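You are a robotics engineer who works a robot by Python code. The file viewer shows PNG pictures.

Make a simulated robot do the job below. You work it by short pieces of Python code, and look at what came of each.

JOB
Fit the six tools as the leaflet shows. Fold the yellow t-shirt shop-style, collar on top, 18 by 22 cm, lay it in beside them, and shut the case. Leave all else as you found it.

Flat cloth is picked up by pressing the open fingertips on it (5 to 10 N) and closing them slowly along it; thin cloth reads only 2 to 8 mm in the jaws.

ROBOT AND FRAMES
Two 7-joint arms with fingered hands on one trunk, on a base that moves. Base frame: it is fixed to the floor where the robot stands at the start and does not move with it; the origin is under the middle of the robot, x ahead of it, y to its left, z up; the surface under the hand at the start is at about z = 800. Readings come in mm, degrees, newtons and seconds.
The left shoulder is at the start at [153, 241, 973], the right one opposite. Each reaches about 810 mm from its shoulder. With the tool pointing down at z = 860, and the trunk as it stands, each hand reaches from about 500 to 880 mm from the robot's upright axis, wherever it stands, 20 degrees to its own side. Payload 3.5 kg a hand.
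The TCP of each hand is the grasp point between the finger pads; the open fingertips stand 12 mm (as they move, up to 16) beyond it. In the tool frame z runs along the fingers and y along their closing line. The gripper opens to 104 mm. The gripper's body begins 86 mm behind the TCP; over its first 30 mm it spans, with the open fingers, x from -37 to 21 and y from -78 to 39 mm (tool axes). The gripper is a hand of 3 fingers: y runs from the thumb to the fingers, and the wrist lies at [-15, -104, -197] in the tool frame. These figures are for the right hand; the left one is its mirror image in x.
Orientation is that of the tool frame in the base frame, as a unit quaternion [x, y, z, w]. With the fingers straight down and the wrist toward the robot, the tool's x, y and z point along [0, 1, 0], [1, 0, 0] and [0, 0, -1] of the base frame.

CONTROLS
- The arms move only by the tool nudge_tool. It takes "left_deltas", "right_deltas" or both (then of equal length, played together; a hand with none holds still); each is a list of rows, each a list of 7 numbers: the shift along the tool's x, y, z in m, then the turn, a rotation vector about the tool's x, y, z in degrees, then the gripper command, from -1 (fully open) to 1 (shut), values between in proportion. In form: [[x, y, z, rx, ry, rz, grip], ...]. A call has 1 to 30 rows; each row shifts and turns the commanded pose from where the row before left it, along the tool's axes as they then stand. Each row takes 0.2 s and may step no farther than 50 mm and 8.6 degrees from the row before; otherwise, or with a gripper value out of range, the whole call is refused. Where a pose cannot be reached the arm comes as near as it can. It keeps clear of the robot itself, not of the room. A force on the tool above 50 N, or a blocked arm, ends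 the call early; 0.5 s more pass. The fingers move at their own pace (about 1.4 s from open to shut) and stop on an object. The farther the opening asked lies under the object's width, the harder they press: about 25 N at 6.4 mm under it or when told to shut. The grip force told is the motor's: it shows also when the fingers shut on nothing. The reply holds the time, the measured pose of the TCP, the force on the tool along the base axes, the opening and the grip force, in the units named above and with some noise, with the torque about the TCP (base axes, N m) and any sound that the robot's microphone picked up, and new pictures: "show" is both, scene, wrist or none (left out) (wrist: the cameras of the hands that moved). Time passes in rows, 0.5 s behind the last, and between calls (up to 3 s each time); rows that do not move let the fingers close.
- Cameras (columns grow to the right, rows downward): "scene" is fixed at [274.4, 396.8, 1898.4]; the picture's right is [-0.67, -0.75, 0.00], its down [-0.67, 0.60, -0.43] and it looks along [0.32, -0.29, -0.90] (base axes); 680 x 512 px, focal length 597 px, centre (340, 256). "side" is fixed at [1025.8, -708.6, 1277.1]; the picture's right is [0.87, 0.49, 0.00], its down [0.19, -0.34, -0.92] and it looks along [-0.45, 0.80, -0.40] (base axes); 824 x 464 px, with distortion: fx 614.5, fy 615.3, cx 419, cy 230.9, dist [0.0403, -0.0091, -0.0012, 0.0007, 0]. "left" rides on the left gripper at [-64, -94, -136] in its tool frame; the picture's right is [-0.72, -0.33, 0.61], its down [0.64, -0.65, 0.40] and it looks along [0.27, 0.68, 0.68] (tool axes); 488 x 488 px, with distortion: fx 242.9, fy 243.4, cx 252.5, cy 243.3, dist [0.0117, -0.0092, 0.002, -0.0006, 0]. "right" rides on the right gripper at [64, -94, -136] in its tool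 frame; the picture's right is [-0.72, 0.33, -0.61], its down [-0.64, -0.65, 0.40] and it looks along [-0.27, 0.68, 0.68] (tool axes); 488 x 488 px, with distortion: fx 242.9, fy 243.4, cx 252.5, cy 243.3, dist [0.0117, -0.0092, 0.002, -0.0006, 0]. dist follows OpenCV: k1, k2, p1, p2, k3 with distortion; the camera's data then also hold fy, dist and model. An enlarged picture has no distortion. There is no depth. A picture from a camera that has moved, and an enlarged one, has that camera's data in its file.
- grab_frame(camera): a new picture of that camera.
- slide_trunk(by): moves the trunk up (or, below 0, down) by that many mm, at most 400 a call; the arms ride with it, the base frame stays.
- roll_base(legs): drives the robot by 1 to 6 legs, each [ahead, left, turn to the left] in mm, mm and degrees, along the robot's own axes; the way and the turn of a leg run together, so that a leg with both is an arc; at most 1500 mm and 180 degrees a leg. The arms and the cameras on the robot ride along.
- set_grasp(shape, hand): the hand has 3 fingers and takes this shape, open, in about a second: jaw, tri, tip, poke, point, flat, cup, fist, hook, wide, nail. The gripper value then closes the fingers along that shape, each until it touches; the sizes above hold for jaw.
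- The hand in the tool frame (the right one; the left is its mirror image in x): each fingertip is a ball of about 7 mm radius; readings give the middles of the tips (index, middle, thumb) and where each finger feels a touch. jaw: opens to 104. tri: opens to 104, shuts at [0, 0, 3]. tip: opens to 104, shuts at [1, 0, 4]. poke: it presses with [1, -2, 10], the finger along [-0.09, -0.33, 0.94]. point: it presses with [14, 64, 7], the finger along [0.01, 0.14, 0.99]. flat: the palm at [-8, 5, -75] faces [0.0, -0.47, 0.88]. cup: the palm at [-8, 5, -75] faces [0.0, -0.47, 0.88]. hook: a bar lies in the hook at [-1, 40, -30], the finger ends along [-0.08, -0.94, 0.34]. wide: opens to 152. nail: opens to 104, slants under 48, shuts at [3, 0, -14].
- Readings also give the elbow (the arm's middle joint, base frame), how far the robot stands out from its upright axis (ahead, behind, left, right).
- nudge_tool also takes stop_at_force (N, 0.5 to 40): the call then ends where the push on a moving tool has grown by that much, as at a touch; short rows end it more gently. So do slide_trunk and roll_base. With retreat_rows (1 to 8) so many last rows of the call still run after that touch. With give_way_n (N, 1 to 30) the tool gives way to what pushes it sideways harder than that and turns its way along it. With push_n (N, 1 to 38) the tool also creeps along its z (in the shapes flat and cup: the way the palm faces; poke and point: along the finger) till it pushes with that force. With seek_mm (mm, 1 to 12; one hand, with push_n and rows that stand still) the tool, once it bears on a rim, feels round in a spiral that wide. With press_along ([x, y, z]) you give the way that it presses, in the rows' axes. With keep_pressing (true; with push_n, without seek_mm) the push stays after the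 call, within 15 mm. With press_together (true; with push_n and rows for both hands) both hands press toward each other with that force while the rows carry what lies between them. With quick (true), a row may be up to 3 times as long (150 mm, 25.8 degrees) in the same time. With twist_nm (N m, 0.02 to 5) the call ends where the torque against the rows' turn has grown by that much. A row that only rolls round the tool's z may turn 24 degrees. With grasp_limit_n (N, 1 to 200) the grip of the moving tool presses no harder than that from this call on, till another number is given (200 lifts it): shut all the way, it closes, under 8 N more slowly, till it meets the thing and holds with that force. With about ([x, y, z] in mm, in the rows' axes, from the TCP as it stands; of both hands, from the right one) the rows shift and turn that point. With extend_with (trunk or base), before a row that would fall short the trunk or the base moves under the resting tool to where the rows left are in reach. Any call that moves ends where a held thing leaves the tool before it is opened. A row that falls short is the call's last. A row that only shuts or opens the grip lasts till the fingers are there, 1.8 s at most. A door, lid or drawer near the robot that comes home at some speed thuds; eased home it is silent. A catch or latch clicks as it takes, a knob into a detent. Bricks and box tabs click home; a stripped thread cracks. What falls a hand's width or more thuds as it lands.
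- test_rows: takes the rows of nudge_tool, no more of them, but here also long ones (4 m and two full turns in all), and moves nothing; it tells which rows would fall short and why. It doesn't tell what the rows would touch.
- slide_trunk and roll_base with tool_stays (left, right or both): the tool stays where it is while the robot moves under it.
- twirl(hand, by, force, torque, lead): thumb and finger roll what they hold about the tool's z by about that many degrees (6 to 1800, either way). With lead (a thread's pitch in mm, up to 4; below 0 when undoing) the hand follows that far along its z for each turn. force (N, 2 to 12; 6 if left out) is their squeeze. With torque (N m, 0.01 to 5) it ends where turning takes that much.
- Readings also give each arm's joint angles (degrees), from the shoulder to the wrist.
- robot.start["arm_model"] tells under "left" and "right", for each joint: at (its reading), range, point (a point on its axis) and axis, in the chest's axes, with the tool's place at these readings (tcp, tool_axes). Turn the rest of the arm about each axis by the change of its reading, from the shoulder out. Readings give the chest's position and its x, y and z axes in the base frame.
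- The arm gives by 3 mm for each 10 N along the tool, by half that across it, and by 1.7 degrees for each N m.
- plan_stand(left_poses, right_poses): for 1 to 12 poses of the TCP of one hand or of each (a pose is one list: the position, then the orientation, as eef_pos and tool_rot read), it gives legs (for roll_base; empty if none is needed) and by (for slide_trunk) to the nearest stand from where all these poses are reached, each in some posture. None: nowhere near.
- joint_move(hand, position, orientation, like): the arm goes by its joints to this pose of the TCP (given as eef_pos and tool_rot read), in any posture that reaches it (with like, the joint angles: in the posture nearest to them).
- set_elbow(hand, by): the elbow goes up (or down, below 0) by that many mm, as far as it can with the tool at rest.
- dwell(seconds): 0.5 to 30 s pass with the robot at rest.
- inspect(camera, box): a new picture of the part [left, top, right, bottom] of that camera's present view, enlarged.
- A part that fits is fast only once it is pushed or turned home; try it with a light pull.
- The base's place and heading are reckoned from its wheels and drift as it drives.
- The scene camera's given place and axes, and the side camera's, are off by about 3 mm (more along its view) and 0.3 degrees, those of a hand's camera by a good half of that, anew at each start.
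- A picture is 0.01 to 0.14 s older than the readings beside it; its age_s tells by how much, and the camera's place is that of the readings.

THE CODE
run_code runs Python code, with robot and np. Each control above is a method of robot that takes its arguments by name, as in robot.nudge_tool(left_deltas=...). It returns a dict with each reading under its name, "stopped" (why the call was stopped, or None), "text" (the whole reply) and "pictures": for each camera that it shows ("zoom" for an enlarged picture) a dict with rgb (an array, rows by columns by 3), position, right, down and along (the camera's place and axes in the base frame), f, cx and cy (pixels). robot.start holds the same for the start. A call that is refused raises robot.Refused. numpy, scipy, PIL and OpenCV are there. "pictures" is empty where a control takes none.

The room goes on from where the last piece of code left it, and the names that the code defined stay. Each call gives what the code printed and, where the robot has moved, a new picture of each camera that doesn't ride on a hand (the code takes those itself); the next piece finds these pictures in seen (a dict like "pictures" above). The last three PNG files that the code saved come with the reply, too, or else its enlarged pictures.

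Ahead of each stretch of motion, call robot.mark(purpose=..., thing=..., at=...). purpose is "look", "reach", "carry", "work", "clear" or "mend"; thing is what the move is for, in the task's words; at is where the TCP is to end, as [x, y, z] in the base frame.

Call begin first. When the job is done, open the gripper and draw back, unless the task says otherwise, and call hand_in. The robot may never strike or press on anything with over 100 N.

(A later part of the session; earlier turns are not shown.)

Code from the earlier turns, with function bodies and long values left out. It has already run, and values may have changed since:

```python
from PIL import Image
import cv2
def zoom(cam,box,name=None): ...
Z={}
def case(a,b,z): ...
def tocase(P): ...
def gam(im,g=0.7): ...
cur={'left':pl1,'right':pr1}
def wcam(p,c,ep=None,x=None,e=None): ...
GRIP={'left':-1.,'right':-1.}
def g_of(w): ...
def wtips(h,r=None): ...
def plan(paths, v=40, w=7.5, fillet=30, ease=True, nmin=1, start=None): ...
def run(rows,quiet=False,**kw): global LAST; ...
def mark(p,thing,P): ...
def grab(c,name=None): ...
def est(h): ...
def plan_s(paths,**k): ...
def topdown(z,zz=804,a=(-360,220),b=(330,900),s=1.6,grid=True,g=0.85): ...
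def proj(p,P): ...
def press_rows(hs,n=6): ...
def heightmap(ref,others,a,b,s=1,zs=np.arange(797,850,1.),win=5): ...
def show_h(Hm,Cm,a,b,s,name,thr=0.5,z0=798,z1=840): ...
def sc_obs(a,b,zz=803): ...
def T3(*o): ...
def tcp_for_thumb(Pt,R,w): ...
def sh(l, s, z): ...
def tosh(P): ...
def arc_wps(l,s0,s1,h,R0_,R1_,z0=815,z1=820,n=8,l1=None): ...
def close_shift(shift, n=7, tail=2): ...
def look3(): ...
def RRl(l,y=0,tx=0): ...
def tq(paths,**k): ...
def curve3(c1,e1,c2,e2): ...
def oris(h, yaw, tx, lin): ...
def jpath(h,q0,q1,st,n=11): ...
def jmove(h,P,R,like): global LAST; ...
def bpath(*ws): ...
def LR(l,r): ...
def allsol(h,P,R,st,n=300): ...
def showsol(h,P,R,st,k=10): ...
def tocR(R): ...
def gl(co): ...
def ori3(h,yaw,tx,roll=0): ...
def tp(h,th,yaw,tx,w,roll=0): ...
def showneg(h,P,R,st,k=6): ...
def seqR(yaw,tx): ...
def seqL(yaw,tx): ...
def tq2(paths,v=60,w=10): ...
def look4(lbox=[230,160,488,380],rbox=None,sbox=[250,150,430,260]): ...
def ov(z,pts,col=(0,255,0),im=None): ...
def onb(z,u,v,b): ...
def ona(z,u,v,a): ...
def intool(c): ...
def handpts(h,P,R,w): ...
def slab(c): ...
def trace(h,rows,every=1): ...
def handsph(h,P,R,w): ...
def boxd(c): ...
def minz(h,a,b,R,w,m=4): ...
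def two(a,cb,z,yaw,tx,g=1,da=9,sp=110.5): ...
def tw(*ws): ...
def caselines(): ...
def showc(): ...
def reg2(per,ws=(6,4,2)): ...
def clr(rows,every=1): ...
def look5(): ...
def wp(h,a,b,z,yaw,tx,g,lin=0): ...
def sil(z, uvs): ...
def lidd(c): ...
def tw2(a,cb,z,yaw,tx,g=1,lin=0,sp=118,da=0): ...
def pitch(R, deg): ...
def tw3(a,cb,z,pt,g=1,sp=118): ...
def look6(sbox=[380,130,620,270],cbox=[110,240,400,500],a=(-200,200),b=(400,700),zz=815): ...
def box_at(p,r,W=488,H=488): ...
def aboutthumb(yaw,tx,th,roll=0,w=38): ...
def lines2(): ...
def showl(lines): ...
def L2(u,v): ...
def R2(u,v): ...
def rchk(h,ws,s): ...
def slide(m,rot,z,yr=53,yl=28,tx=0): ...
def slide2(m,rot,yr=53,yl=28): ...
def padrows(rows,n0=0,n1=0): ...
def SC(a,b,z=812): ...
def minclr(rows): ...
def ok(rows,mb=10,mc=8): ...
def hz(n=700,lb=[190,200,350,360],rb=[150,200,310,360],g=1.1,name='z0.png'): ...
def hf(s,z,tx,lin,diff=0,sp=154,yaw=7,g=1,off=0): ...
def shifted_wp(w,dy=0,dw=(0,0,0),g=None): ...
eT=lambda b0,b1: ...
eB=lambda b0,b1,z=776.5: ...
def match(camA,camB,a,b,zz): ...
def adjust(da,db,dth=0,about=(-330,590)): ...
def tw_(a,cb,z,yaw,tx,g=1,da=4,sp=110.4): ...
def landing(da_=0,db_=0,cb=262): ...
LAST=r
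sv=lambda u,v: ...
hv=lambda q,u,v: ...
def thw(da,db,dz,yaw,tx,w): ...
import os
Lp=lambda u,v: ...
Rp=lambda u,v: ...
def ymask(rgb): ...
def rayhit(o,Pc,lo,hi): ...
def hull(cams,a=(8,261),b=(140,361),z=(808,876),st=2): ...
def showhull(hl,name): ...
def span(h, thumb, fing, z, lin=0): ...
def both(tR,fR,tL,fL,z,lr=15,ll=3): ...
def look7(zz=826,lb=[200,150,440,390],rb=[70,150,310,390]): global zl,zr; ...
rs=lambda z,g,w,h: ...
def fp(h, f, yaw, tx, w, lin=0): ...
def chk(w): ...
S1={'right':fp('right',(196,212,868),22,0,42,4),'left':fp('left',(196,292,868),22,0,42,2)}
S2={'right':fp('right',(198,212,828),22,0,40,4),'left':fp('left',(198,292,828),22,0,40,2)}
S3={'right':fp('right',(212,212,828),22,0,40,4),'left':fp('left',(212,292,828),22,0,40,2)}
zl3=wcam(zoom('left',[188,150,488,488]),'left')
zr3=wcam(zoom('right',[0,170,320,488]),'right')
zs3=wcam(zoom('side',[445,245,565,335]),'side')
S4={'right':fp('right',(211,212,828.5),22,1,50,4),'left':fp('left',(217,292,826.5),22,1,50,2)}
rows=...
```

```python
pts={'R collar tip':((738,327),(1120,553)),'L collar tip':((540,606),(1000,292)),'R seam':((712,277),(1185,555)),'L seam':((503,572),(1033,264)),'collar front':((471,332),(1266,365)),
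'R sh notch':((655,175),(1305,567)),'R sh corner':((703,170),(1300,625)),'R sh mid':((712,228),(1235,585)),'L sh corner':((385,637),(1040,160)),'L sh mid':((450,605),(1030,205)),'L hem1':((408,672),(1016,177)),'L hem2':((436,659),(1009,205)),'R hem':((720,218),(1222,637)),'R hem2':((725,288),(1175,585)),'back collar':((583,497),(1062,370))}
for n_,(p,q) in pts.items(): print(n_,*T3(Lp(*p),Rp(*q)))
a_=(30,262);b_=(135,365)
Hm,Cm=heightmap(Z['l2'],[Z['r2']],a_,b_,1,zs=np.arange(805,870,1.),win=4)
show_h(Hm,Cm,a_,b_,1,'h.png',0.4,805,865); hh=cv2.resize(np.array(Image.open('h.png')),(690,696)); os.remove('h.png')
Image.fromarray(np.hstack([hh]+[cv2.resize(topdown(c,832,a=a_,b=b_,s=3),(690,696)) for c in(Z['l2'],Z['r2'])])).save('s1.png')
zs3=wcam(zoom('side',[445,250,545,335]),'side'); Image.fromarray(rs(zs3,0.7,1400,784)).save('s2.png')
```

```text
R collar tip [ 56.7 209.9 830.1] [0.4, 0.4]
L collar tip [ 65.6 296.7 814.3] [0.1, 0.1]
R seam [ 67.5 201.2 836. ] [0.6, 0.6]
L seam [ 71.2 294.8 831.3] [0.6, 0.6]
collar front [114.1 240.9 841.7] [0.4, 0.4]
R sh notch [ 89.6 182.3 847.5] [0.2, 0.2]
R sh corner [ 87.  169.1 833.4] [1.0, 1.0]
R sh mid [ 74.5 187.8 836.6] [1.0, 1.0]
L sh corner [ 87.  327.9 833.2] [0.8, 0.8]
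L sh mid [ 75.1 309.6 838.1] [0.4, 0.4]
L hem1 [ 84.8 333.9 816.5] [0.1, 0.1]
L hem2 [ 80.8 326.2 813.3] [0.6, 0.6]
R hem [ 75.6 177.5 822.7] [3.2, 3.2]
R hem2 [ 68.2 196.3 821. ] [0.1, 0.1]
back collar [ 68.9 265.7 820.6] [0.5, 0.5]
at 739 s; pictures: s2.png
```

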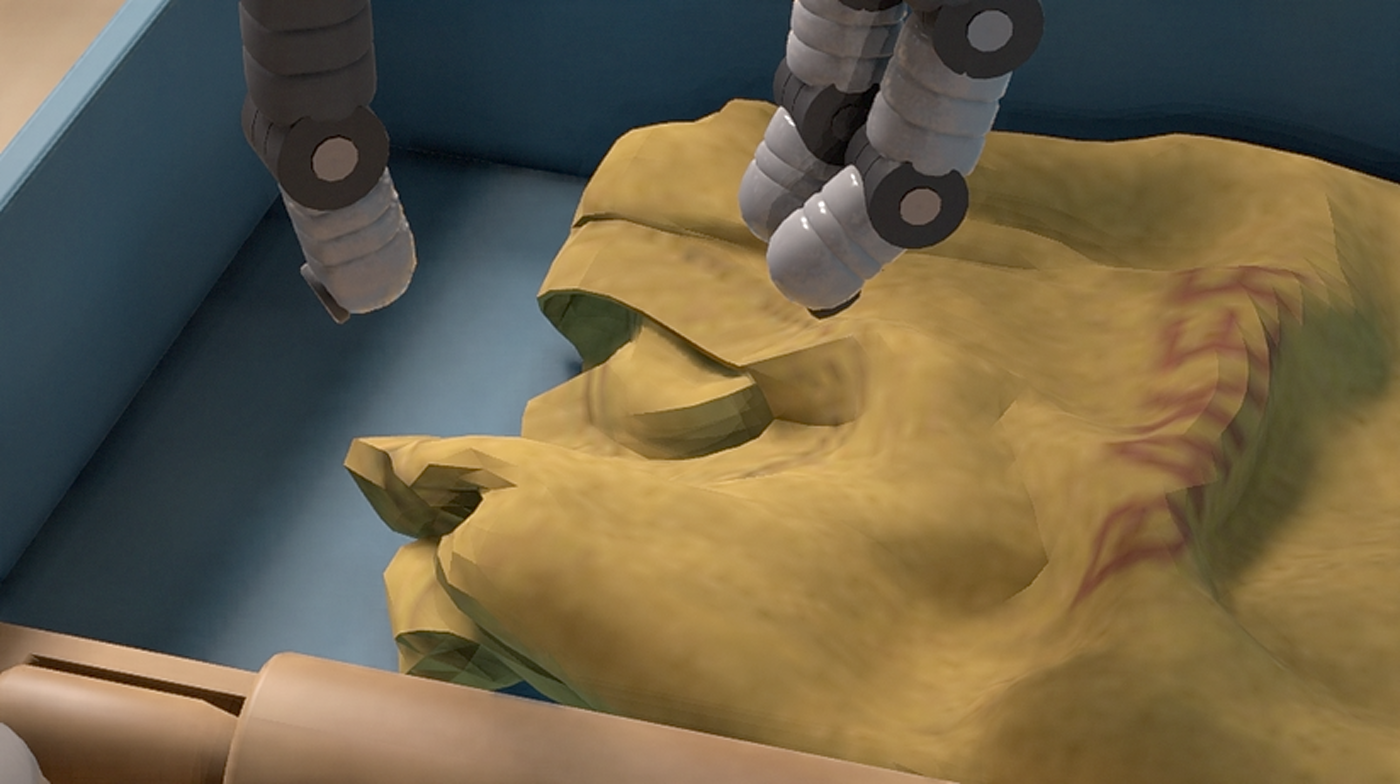

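```python
P1={'right':fp('right',(101,192,874),17,15,32,2),'left':fp('left',(109,313,874),17,15,32,2)}
P2={'right':fp('right',(104,193,831),17,15,32,2),'left':fp('left',(112,312,831),17,15,32,2)}
chk(P1); chk(P2)
rows=plan_s(tw(P1,P2),v=10,w=4,fillet=10)
for k_ in rows:
    for row in rows[k_]: row[6]=g_of(32)
if ok(rows,mb=12,mc=6):
    mark('reach','yellow t-shirt',P2['right'][0]); r=run(rows)
    for h in('right','left'): print(h,[tocase(p).round(1).tolist() for p in wtips(h)])
    Z['s']=wcam(zoom('side',[430,240,570,345]),'side'); Image.fromarray(rs(Z['s'],0.7,1400,784)).save('s1.png')
    grab('left'); grab('right'); Z['l']=wcam(cur['left'],'left'); Z['r']=wcam(cur['right'],'right')
    Image.fromarray(np.hstack([cv2.resize(gam(cur[h]['rgb'],0.8),(850,850),interpolation=cv2.INTER_CUBIC) for h in('left','right')])).save('s3.png')
```

```text
{'right': ([78.0, 188.0, 872.0], 'thumb', [57.0, 181.0, 863.0], 24.9, 2), 'left': ([86.0, 318.0, 872.0], 'thumb', [65.0, 324.0, 863.0], 24.5, 1)} between 45
{'right': ([81.0, 188.0, 829.0], 'thumb', [60.0, 182.0, 820.0], 8.0, 4), 'left': ([89.0, 316.0, 829.0], 'thumb', [68.0, 323.0, 820.0], 13.1, 4)} between 43
rows 10 every row is in reach between 42.8 case 8.0 OK
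rows 10
right W [719.5 -27.7 830. ] case [ 81.5 188.6 830. ] yaw 16.6 z [ 0.237  0.101 -0.966] F [-0.7, -0.1, 0.2] T [0.01, -0.04, 0.01] w 33.5 gf 0.1 
   tips [[5.7, 23.0, 4.0], [-10.8, 23.0, 4.1], [-0.4, -22.8, 3.2]] q [94.2, 29.6, -63.4, 103.8, 39.9, -74.8, 50.2] elb [-181.9 -110.1  901.8]
left W [707.7 100.3 830.9] case [ 89.5 316.8 830.9] yaw -16.4 z [ 0.236 -0.114 -0.965] F [-0.2, -0.2, 0.7] T [0.02, -0.05, 0.0] w 32.8 gf 0.0 
   tips [[-6.2, 23.7, 4.8], [10.8, 22.7, 4.2], [-0.3, -23.8, 1.5]] q [132.8, 28.8, -113.6, 101.6, 53.2, -47.5, 79.0] elb [-180.   620.6 1063.3]
  t 741.8 stopped: None ["left joints allow a turn about the tool's z of: [20.0, -130.0]", "right joints allow a turn about the tool's z of: [140.0, -120.0]"]
right [[102.1, 200.8, 832.2], [107.0, 185.0, 831.6], [61.3, 182.2, 821.0]]
left [[110.8, 303.9, 832.6], [114.7, 320.5, 832.2], [67.7, 322.9, 823.3]]
at 742 s; pictures: scene, side, s1.png, s3.png
```

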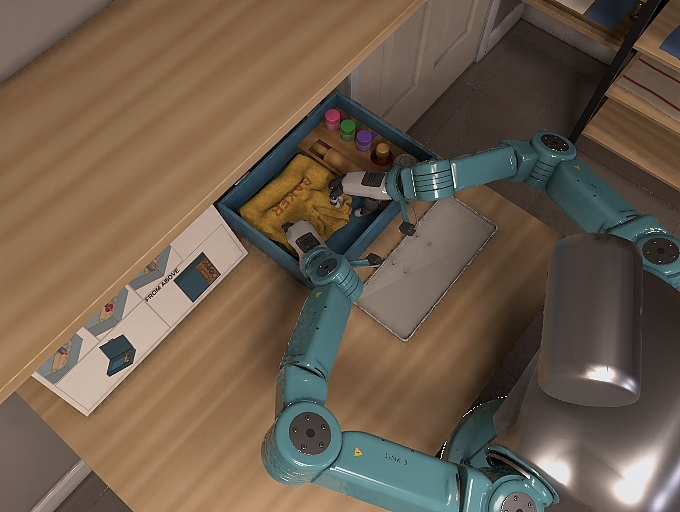

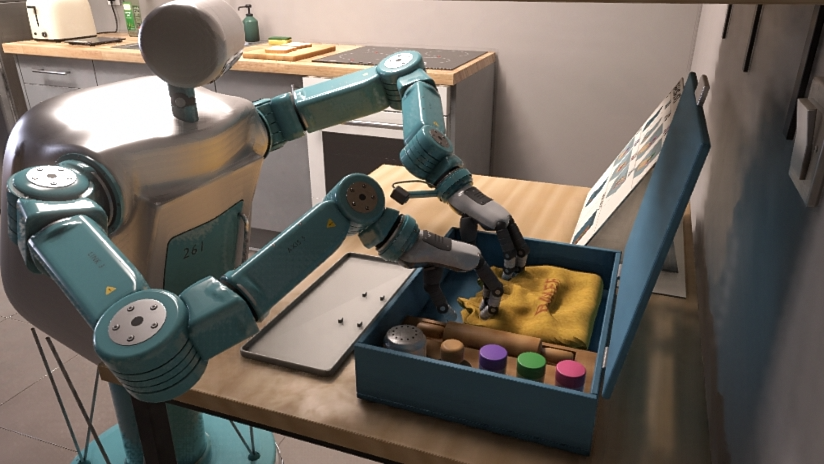

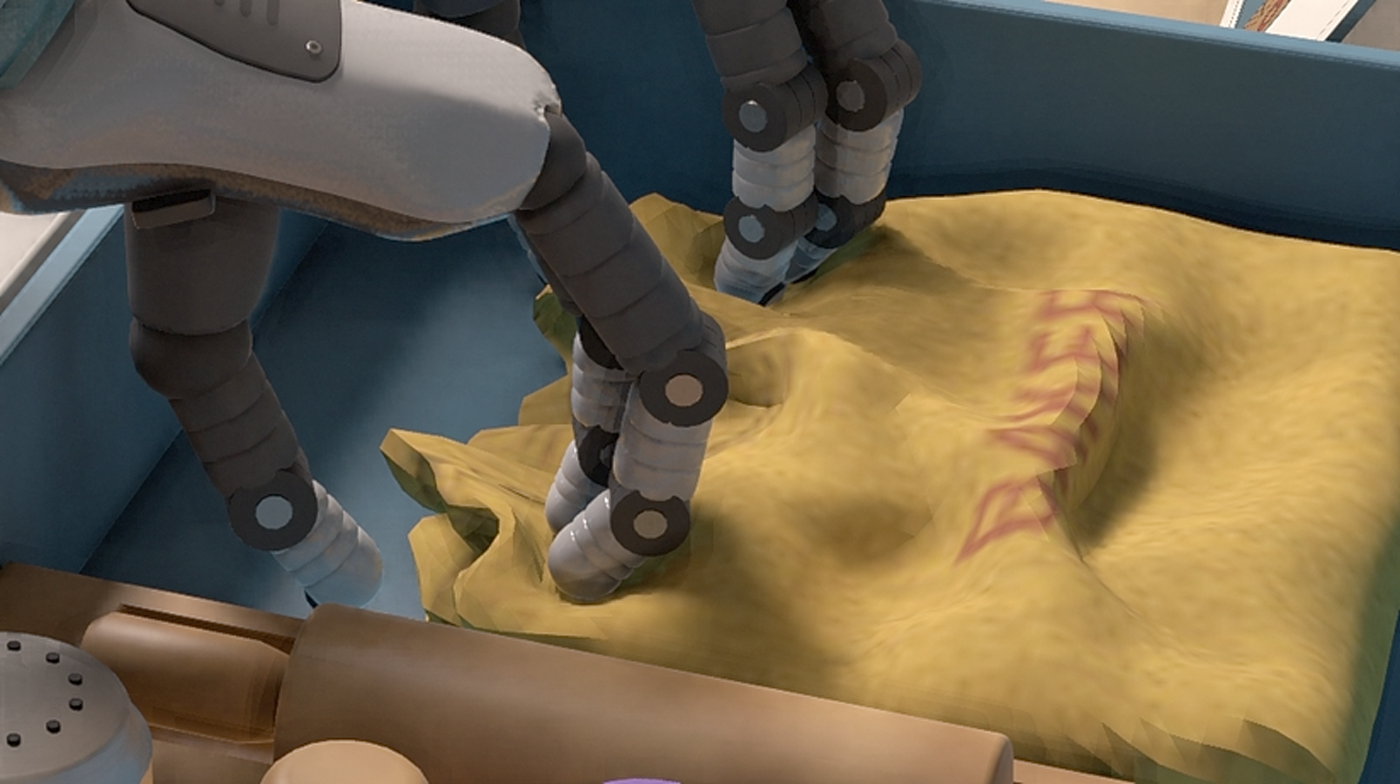

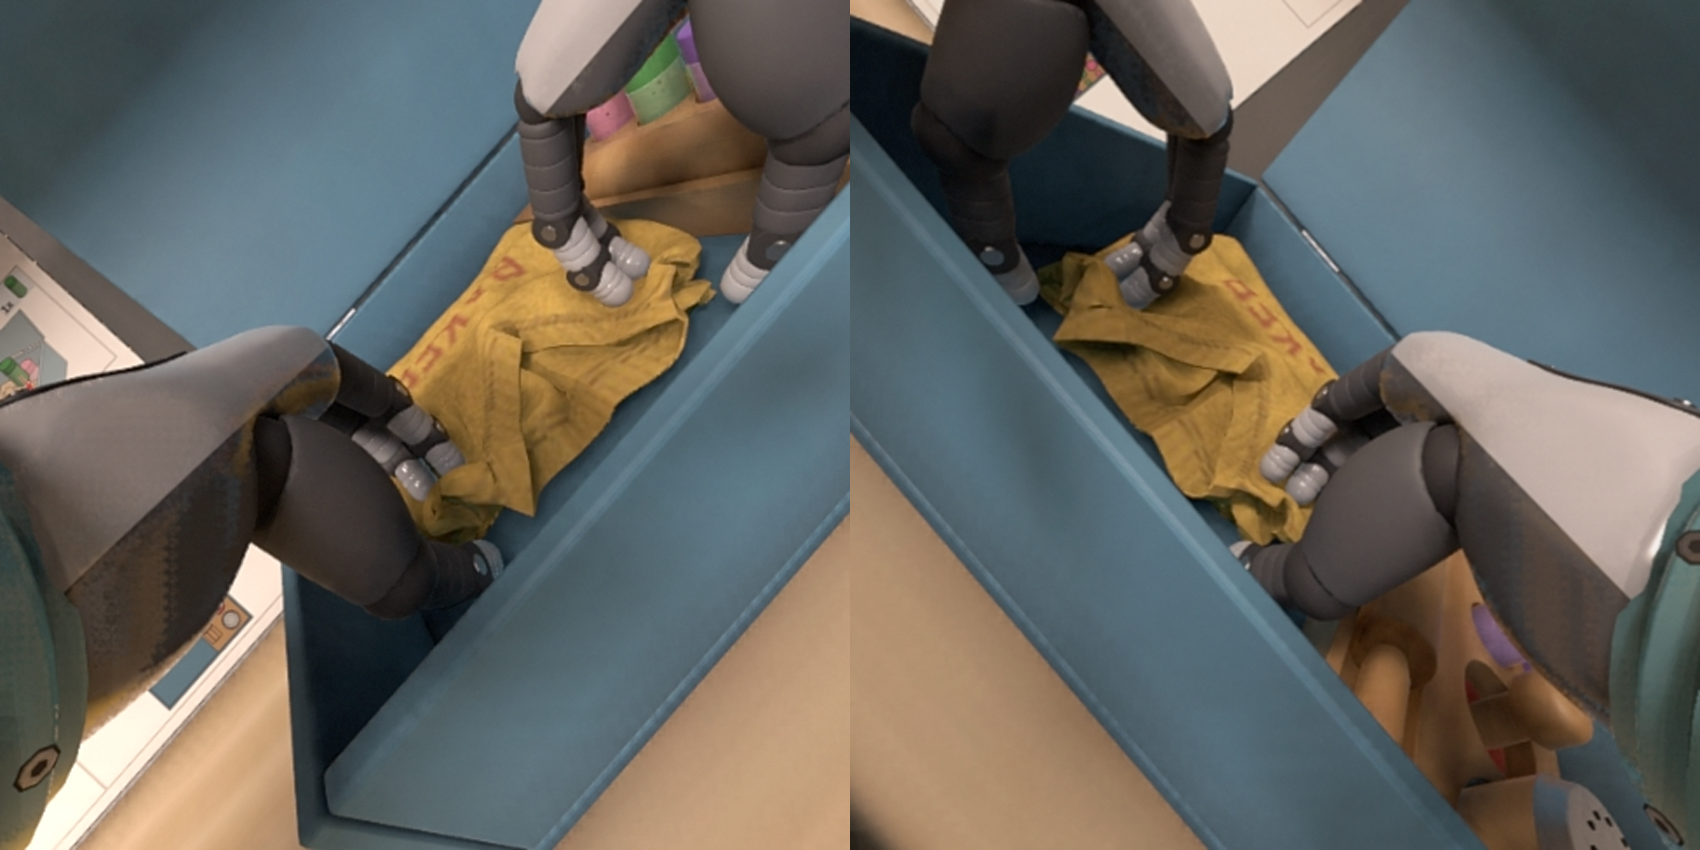

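```python
mark('reach','yellow t-shirt',case(83,189,823))
r=run(press_rows(['right','left'],6),push_n=6)
for h in('right','left'): print(h,[tocase(p).round(1).tolist() for p in wtips(h)])
print([l for l in r['text'].split('\n') if 'touch' in l or 'feel' in l])
Z['s']=wcam(zoom('side',[430,250,550,340]),'side'); Image.fromarray(rs(Z['s'],0.7,1400,784)).save('s1.png')
hz(800,[200,120,450,370],[60,120,310,370],0.8,'s3.png')
```

```text
rows 6
right W [720.  -27.4 825.8] case [ 82.1 188.8 825.8] yaw 16.7 z [ 0.237  0.104 -0.966] F [-0.9, -0.8, 6.8] T [-0.04, 0.1, 0.02] w 30.9 gf 0.1 
   tips [[5.7, 23.0, 4.0], [-10.8, 23.0, 4.1], [-0.4, -22.8, 3.2]] q [93.8, 29.3, -63.5, 103.3, 39.6, -74.3, 50.0] elb [-183.  -108.9  900.3]
left W [708.3  99.4 827.9] case [ 90.  315.9 827.9] yaw -16.5 z [ 0.235 -0.115 -0.965] F [-2.3, 0.8, 5.3] T [0.0, 0.16, 0.0] w 30.9 gf 0.0 
   tips [[-6.2, 23.7, 4.8], [10.8, 22.7, 4.2], [-1.1, -24.5, 2.9]] q [132.3, 28.6, -113.5, 101.1, 53.0, -47.3, 78.9] elb [-180.   621.2 1057.8]
  t 744.1 stopped: None ['left_mean force: [-1.49, 0.38, 4.84]', 'left_touch: [-, -, [-3.9, -27.2, 11.6]]', 'right_mean force: [-1.1, -0.85, 4.56]', 'right_touch: [-, -, [4.2, -26.9, 11.4]]', "left joints allow a turn about the tool's z of: [20.0, -130.0]", "right joints allow a turn about the tool's z of: [140.0, -120.0]"]
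right [[102.6, 201.0, 828.0], [107.5, 185.3, 827.4], [61.8, 182.4, 816.8]]
left [[111.2, 302.9, 829.6], [115.1, 319.5, 829.2], [67.6, 321.3, 818.8]]
['left_touch: [-, -, [-3.9, -27.2, 11.6]]', 'right_touch: [-, -, [4.2, -26.9, 11.4]]']
at 744 s; pictures: scene, side, s1.png, s3.png
```

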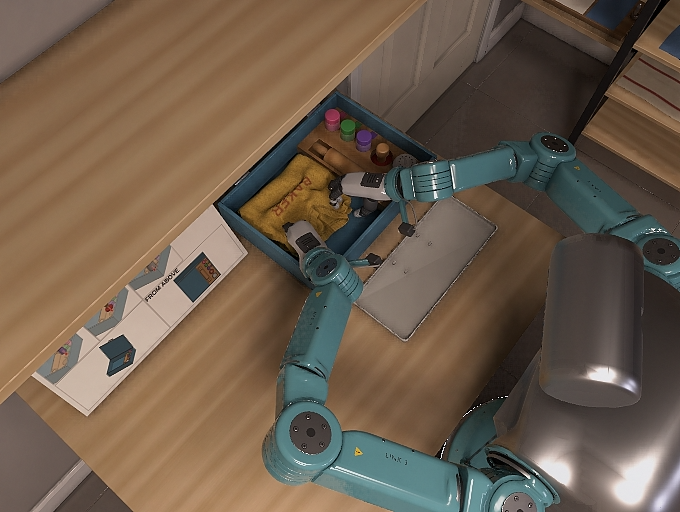

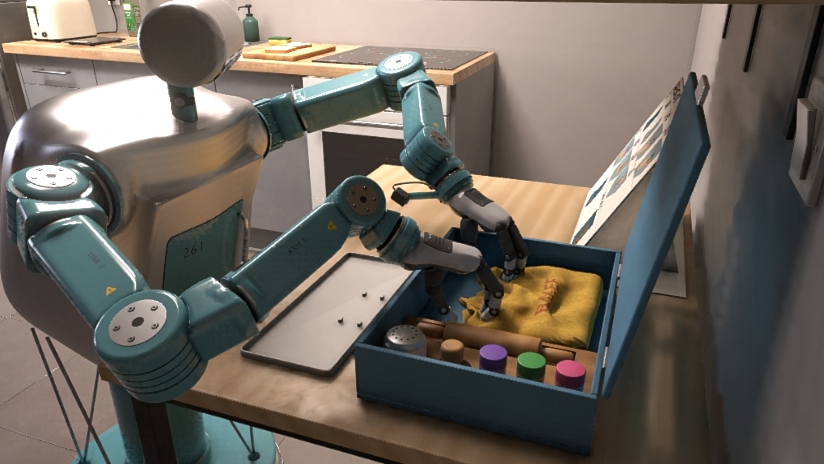

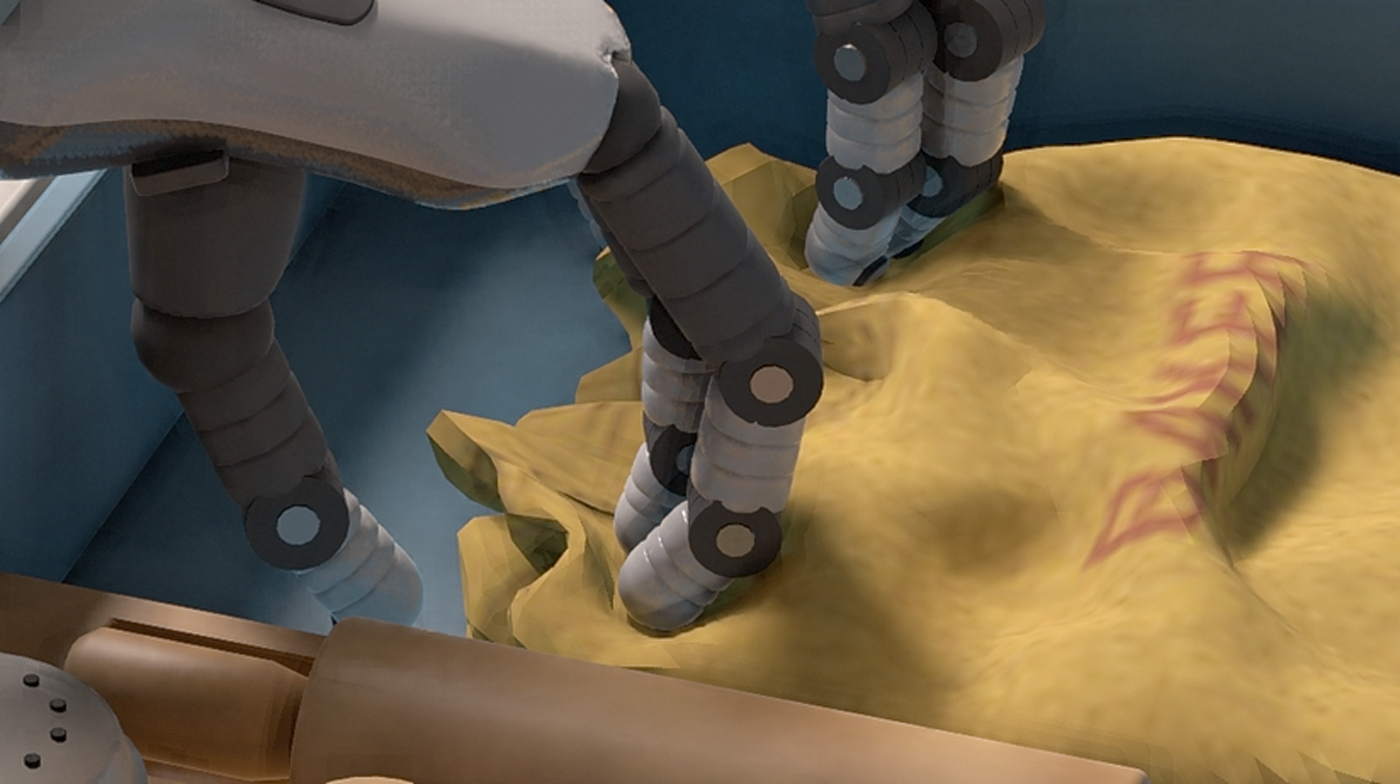

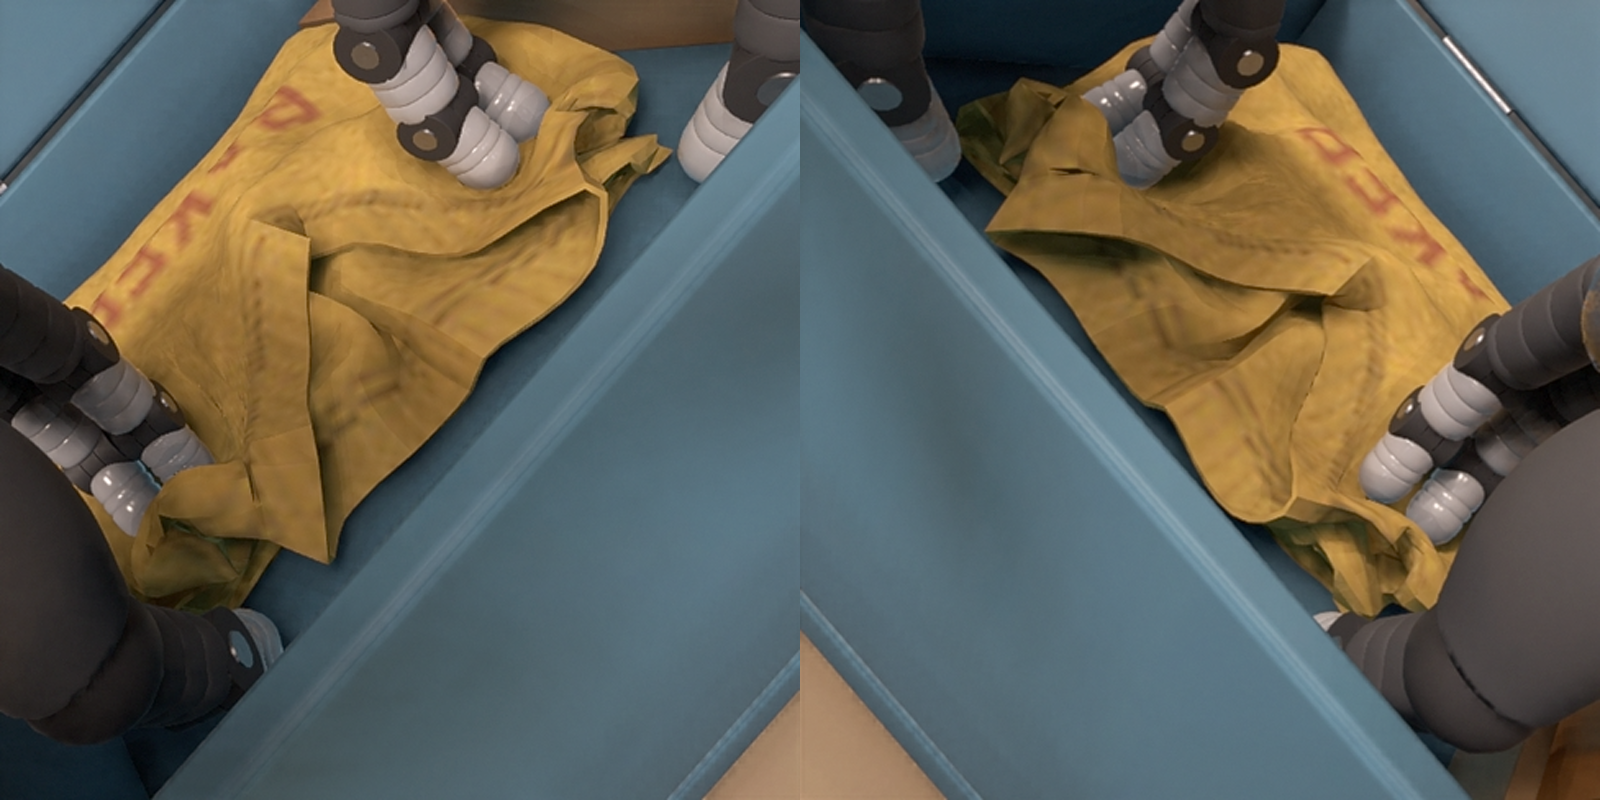

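```python
n=9; rows={}
for h in('right','left'):
    P,R=est(h); f=R[:,1].copy(); f[2]=0; f/=np.linalg.norm(f); d=R.T@(f*13+np.array([0,0,-2.6]))/1000
    gs=np.linspace(GRIP[h],1,n+1)[1:]
    rows[h+'_deltas']=[[*map(float,d/n),0,0,0,float(g)] for g in gs]+[[0,0,0,0,0,0,1.]]*2
mark('reach','yellow t-shirt',case(94,192,823))
r=run(rows,grasp_limit_n=22)
for h in('right','left'): print(h,[tocase(p).round(1).tolist() for p in wtips(h)])
print([l for l in r['text'].split('\n') if 'touch' in l or 'feel' in l])
Z['s']=wcam(zoom('side',[430,250,550,340]),'side'); Image.fromarray(rs(Z['s'],0.7,1400,784)).save('s1.png')
hz(800,[200,120,450,370],[60,120,310,370],0.8,'s3.png')
```

```text
rows 11
right W [729.4 -21.5 823. ] case [ 92.3 193.2 823. ] yaw 16.7 z [ 0.239  0.106 -0.965] F [-1.5, -3.2, 5.3] T [0.01, -0.03, 0.01] w 8.2 gf 21.6 
   tips [[5.8, 10.8, 3.3], [-11.2, 8.8, 3.3], [2.9, -4.1, -0.7]] q [93.9, 27.8, -63.8, 100.2, 39.0, -72.8, 48.9] elb [-178.9 -101.5  898.5]
left W [719.6  98.3 823.3] case [101.  313.  823.3] yaw -16.4 z [ 0.237 -0.116 -0.965] F [-2.0, 0.7, 6.1] T [0.02, -0.02, 0.0] w 8.4 gf 21.9 
   tips [[-7.0, 10.5, 2.6], [9.8, 7.7, 1.9], [-1.3, -4.5, 0.7]] q [131.1, 27.1, -113.3, 97.8, 53.2, -46.2, 77.7] elb [-172.8  610.2 1055.9]
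  t 747.0 stopped: None ['left_mean force: [-2.65, 0.6, 6.05]', 'right_mean force: [-1.49, -2.39, 5.41]', "left joints allow a turn about the tool's z of: [20.0, -120.0]", "right joints allow a turn about the tool's z of: [130.0, -110.0]"]
right [[101.3, 202.0, 822.8], [104.5, 185.2, 821.7], [87.4, 194.7, 822.7]]
left [[109.3, 303.2, 823.8], [111.5, 320.1, 823.0], [96.6, 312.9, 821.5]]
[]
at 749 s; pictures: scene, side, s1.png, s3.png
```

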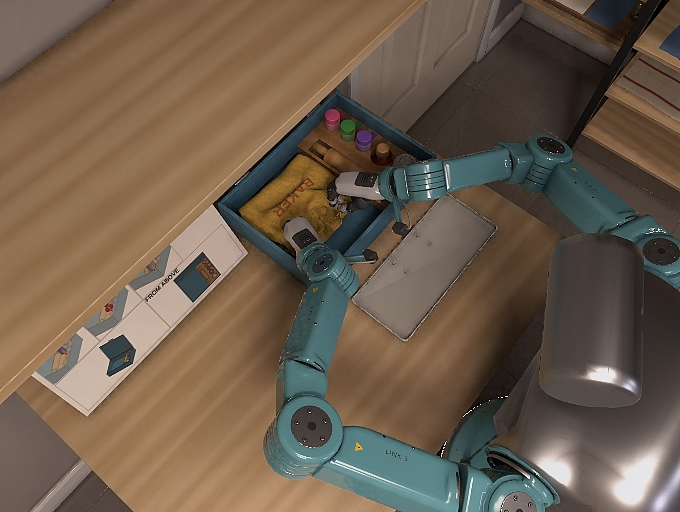

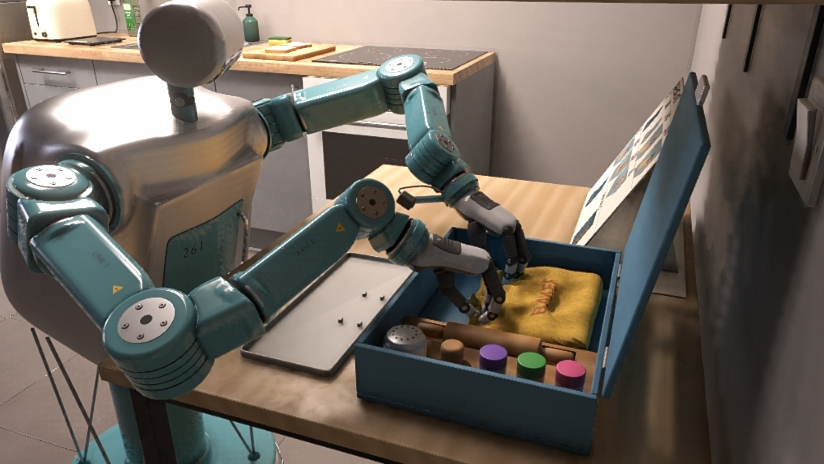

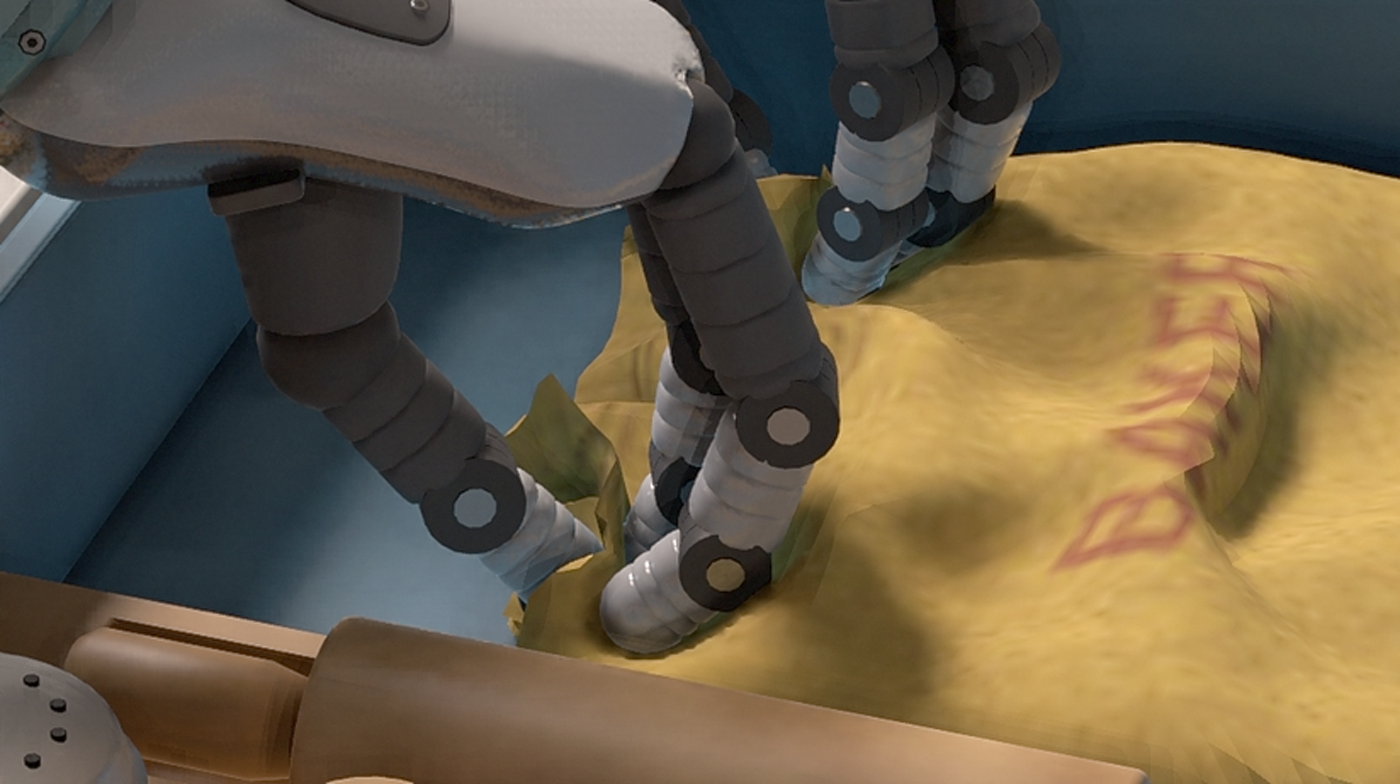

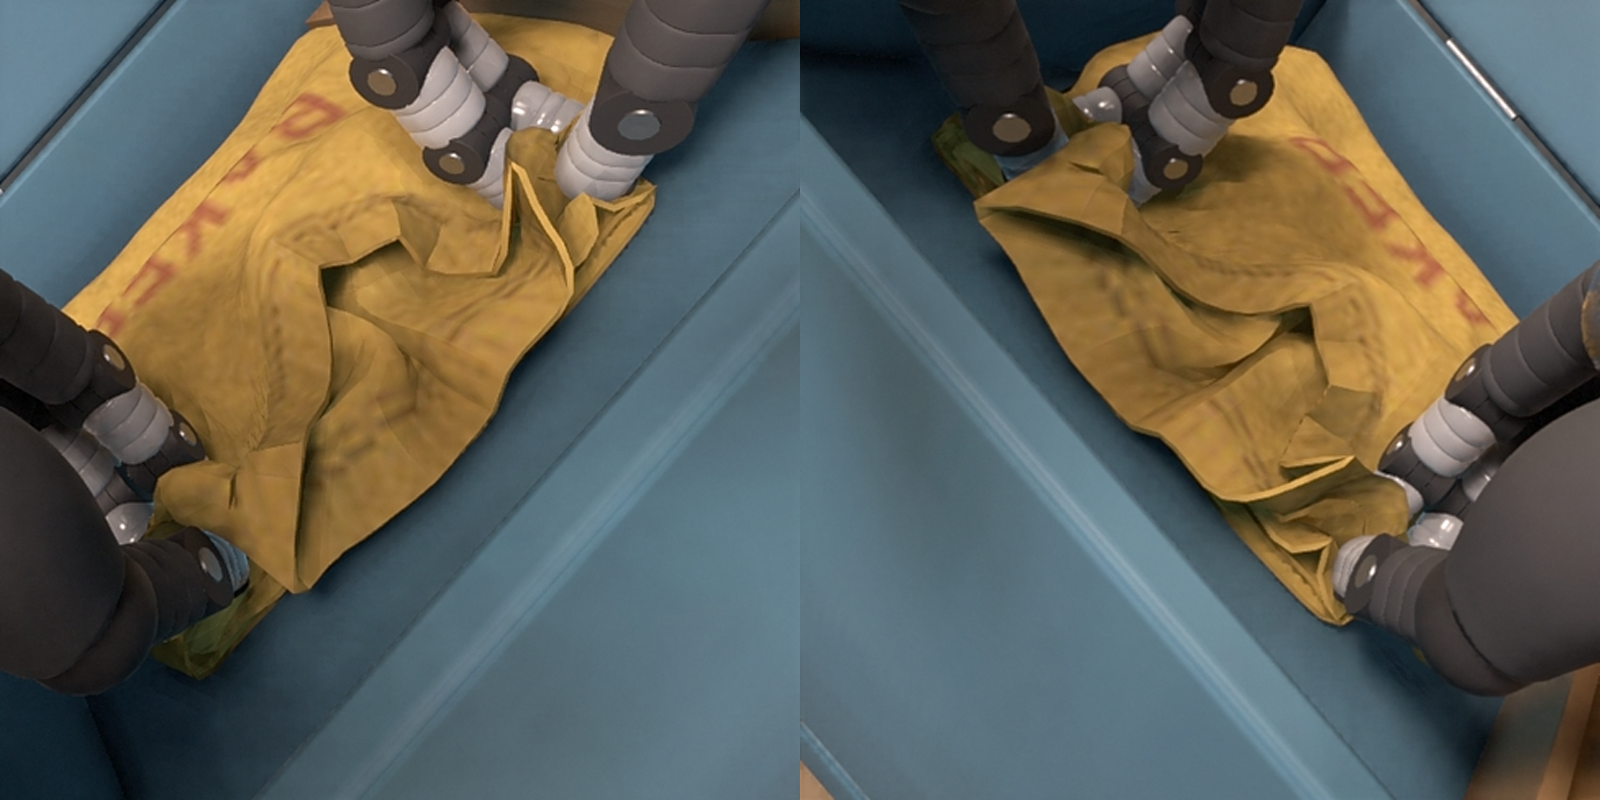

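```python
def tcpw(h,a,b,z,yaw,tx,g=1,lin=0): return (case(a,b,z),oris(h,yaw*(1 if h=='right' else -1),tx,lin),g)
D1={'right':tcpw('right',66,185,823,15,3,1,3),'left':tcpw('left',73,321,823.3,15,3,1,3)}
chk(D1)
rows=plan_s(tw(D1),v=4,w=2)
if ok(rows,mb=12,mc=5):
    mark('work','yellow t-shirt',D1['right'][0]); r=run(rows,push_n=5)
    for h in('right','left'): print(h,[tocase(p).round(1).tolist() for p in wtips(h)])
    Z['s']=wcam(zoom('side',[420,210,620,350]),'side'); Z['sc']=wcam(zoom('scene',[200,80,440,300]),'scene')
    Image.fromarray(np.hstack([cv2.resize(gam(Z['s']['rgb'],0.8),(1100,620)),cv2.resize(topdown(Z['sc'],826,a=(-20,290),b=(110,400),s=3),(580,620))])).save('s1.png')
    hz(800,[190,110,450,370],[50,110,310,370],0.8,'s3.png')
```

```text
{'right': ([66.0, 185.0, 823.0], 'thumb', [58.0, 183.0, 820.0], 8.5, 4), 'left': ([73.0, 321.0, 823.0], 'thumb', [65.0, 323.0, 820.0], 14.1, 4)} between 34
rows 9 every row is in reach between 34.3 case 8.5 OK
rows 9
right W [707.6 -32.4 825.4] case [ 69.1 185.7 825.4] yaw 14.7 z [ 0.044  0.071 -0.997] F [4.6, 2.4, 6.6] T [0.08, -0.11, 0.05] w 5.4 gf 22.2 
   tips [[6.2, 11.6, 3.9], [-11.7, 8.8, 3.5], [2.3, -3.8, 1.2]] q [97.1, 26.1, -62.0, 97.1, 50.1, -82.8, 47.5] elb [-171.3  -89.7  912.5]
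left W [693.5 102.6 825.5] case [ 75.8 321.3 825.5] yaw -14.7 z [ 0.049 -0.063 -0.997] F [2.6, -0.1, 6.1] T [-0.05, -0.11, 0.0] w 6.1 gf 22.8 
   tips [[-2.3, 11.0, 3.7], [11.0, 6.9, 1.7], [0.2, -3.9, 0.5]] q [134.0, 26.1, -112.3, 95.3, 72.8, -51.6, 66.0] elb [-177.   607.  1070.4]
  t 752.9 stopped: None ["left joints allow a turn about the tool's z of: [100.0, -110.0]", "right joints allow a turn about the tool's z of: [120.0, -100.0]"]
right [[78.9, 194.9, 822.5], [80.7, 176.9, 821.7], [64.9, 187.1, 824.1]]
left [[86.0, 316.1, 822.6], [85.4, 330.1, 823.7], [72.1, 322.5, 824.7]]
at 753 s; pictures: scene, side, s1.png, s3.png
```

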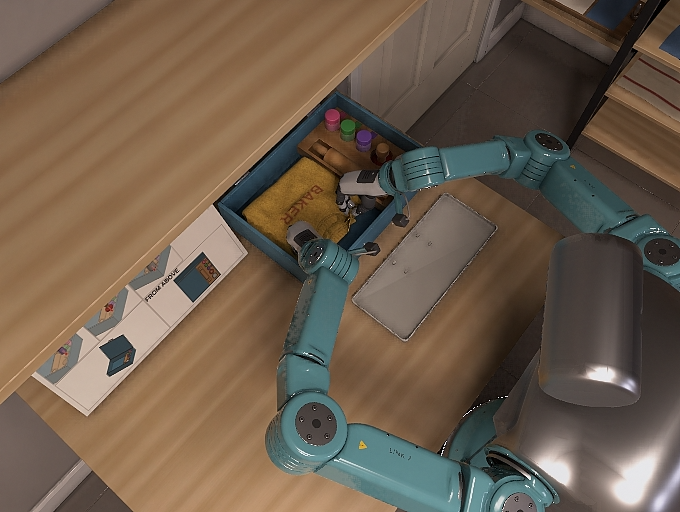

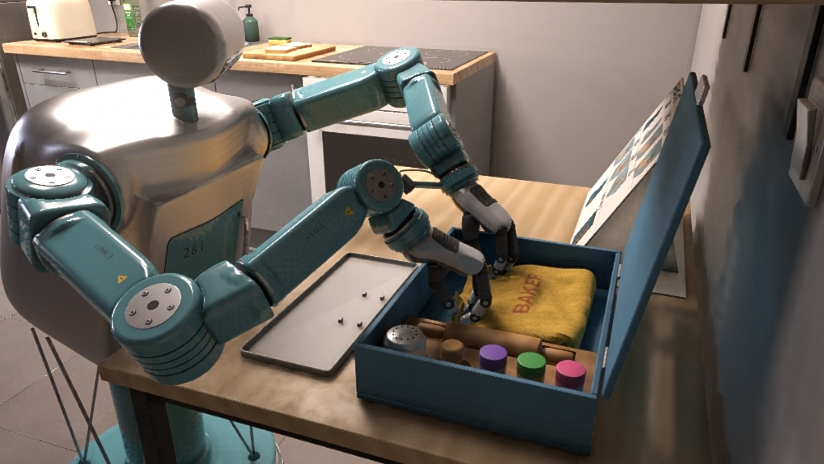

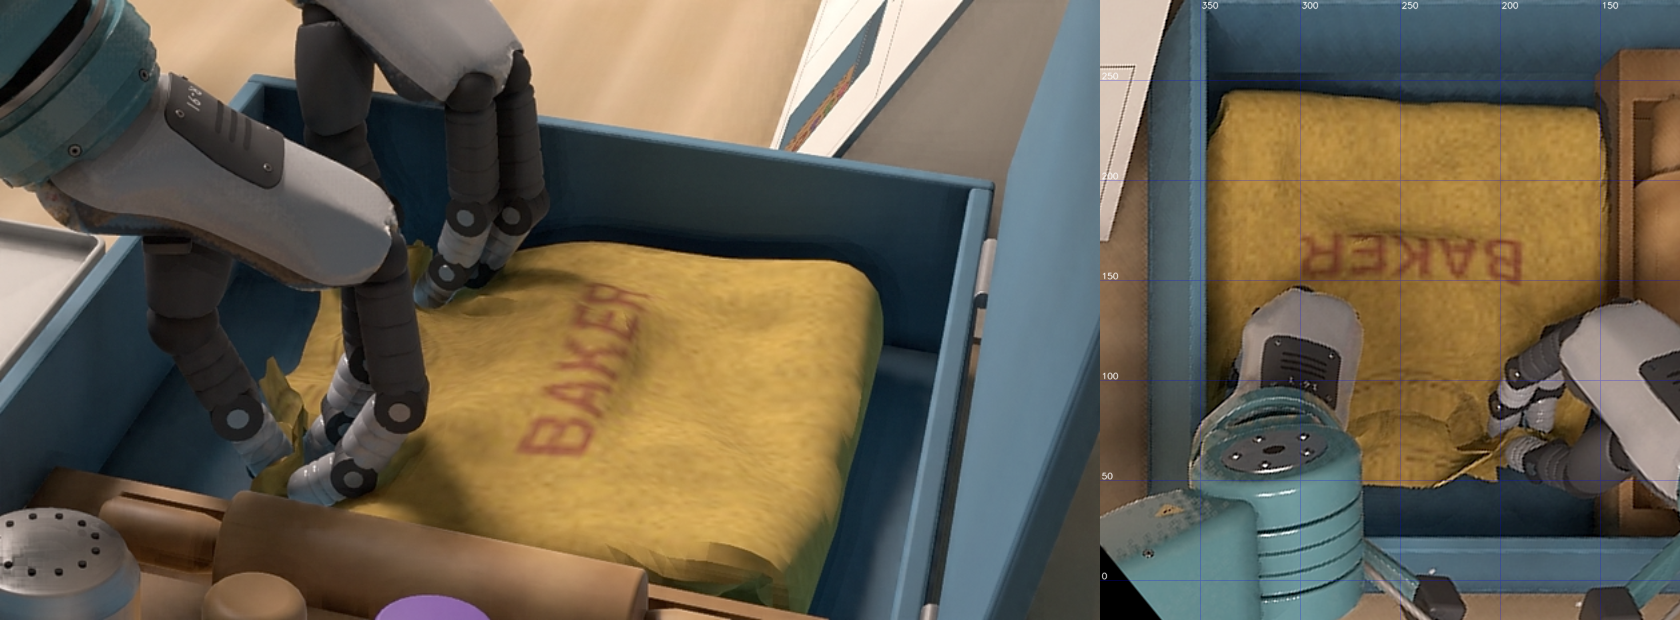

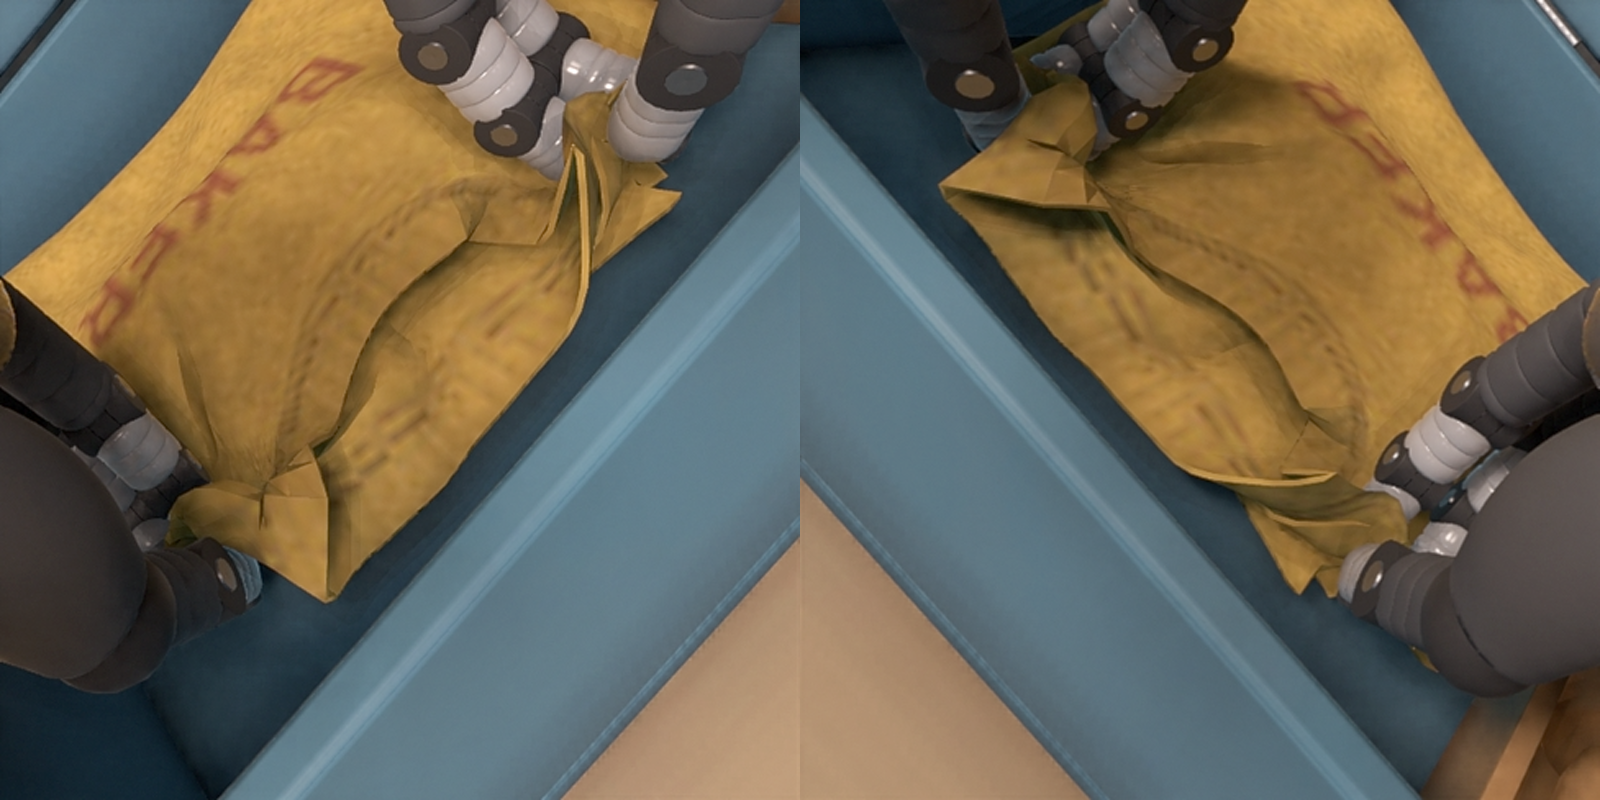

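```python
E1={'right':tcpw('right',77,186,862,15,6,1,3),'left':tcpw('left',81,320,862,15,6,1,3)}
rows=plan_s(tw(E1),v=7,w=2)
if ok(rows,mb=12,mc=5):
    mark('mend','yellow t-shirt',E1['right'][0]); r=run(rows)
    Z['s']=wcam(zoom('side',[420,210,620,350]),'side'); Z['sc']=wcam(zoom('scene',[200,80,440,300]),'scene')
    Image.fromarray(np.hstack([cv2.resize(gam(Z['s']['rgb'],0.7),(1100,620)),cv2.resize(topdown(Z['sc'],826,a=(-20,290),b=(110,400),s=3),(580,620))])).save('s1.png')
    hz(850,[190,130,450,390],[50,130,310,390],0.7,'s3.png')
```

```text
rows 7 every row is in reach between 33.8 case 14.1 OK
rows 7
right W [713.6 -31.4 858.3] case [ 75.1 185.8 858.3] yaw 14.8 z [ 0.079  0.074 -0.994] F [0.3, 0.8, -0.2] T [0.03, 0.01, -0.03] w 2.6 gf 21.8 
   tips [[8.1, 8.5, 3.5], [-9.6, 5.5, 3.5], [2.4, -2.4, 0.8]] q [100.1, 25.4, -60.2, 96.3, 50.9, -84.4, 46.3] elb [-168.2  -87.9  929.6]
left W [697.2 102.2 858.9] case [ 79.4 320.4 858.9] yaw -14.7 z [ 0.076 -0.08  -0.994] F [-0.7, -0.3, -0.7] T [0.0, 0.01, 0.03] w 6.1 gf 22.2 
   tips [[-2.3, 11.0, 3.7], [11.0, 6.9, 1.7], [0.1, -5.0, 1.0]] q [136.1, 26.7, -109.7, 94.6, 75.0, -53.2, 63.9] elb [-182.9  607.9 1079.4]
  t 754.8 stopped: None ["left joints allow a turn about the tool's z of: [100.0, -110.0]", "right joints allow a turn about the tool's z of: [110.0, -100.0]"]
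at 755 s; pictures: scene, side, s1.png, s3.png
```

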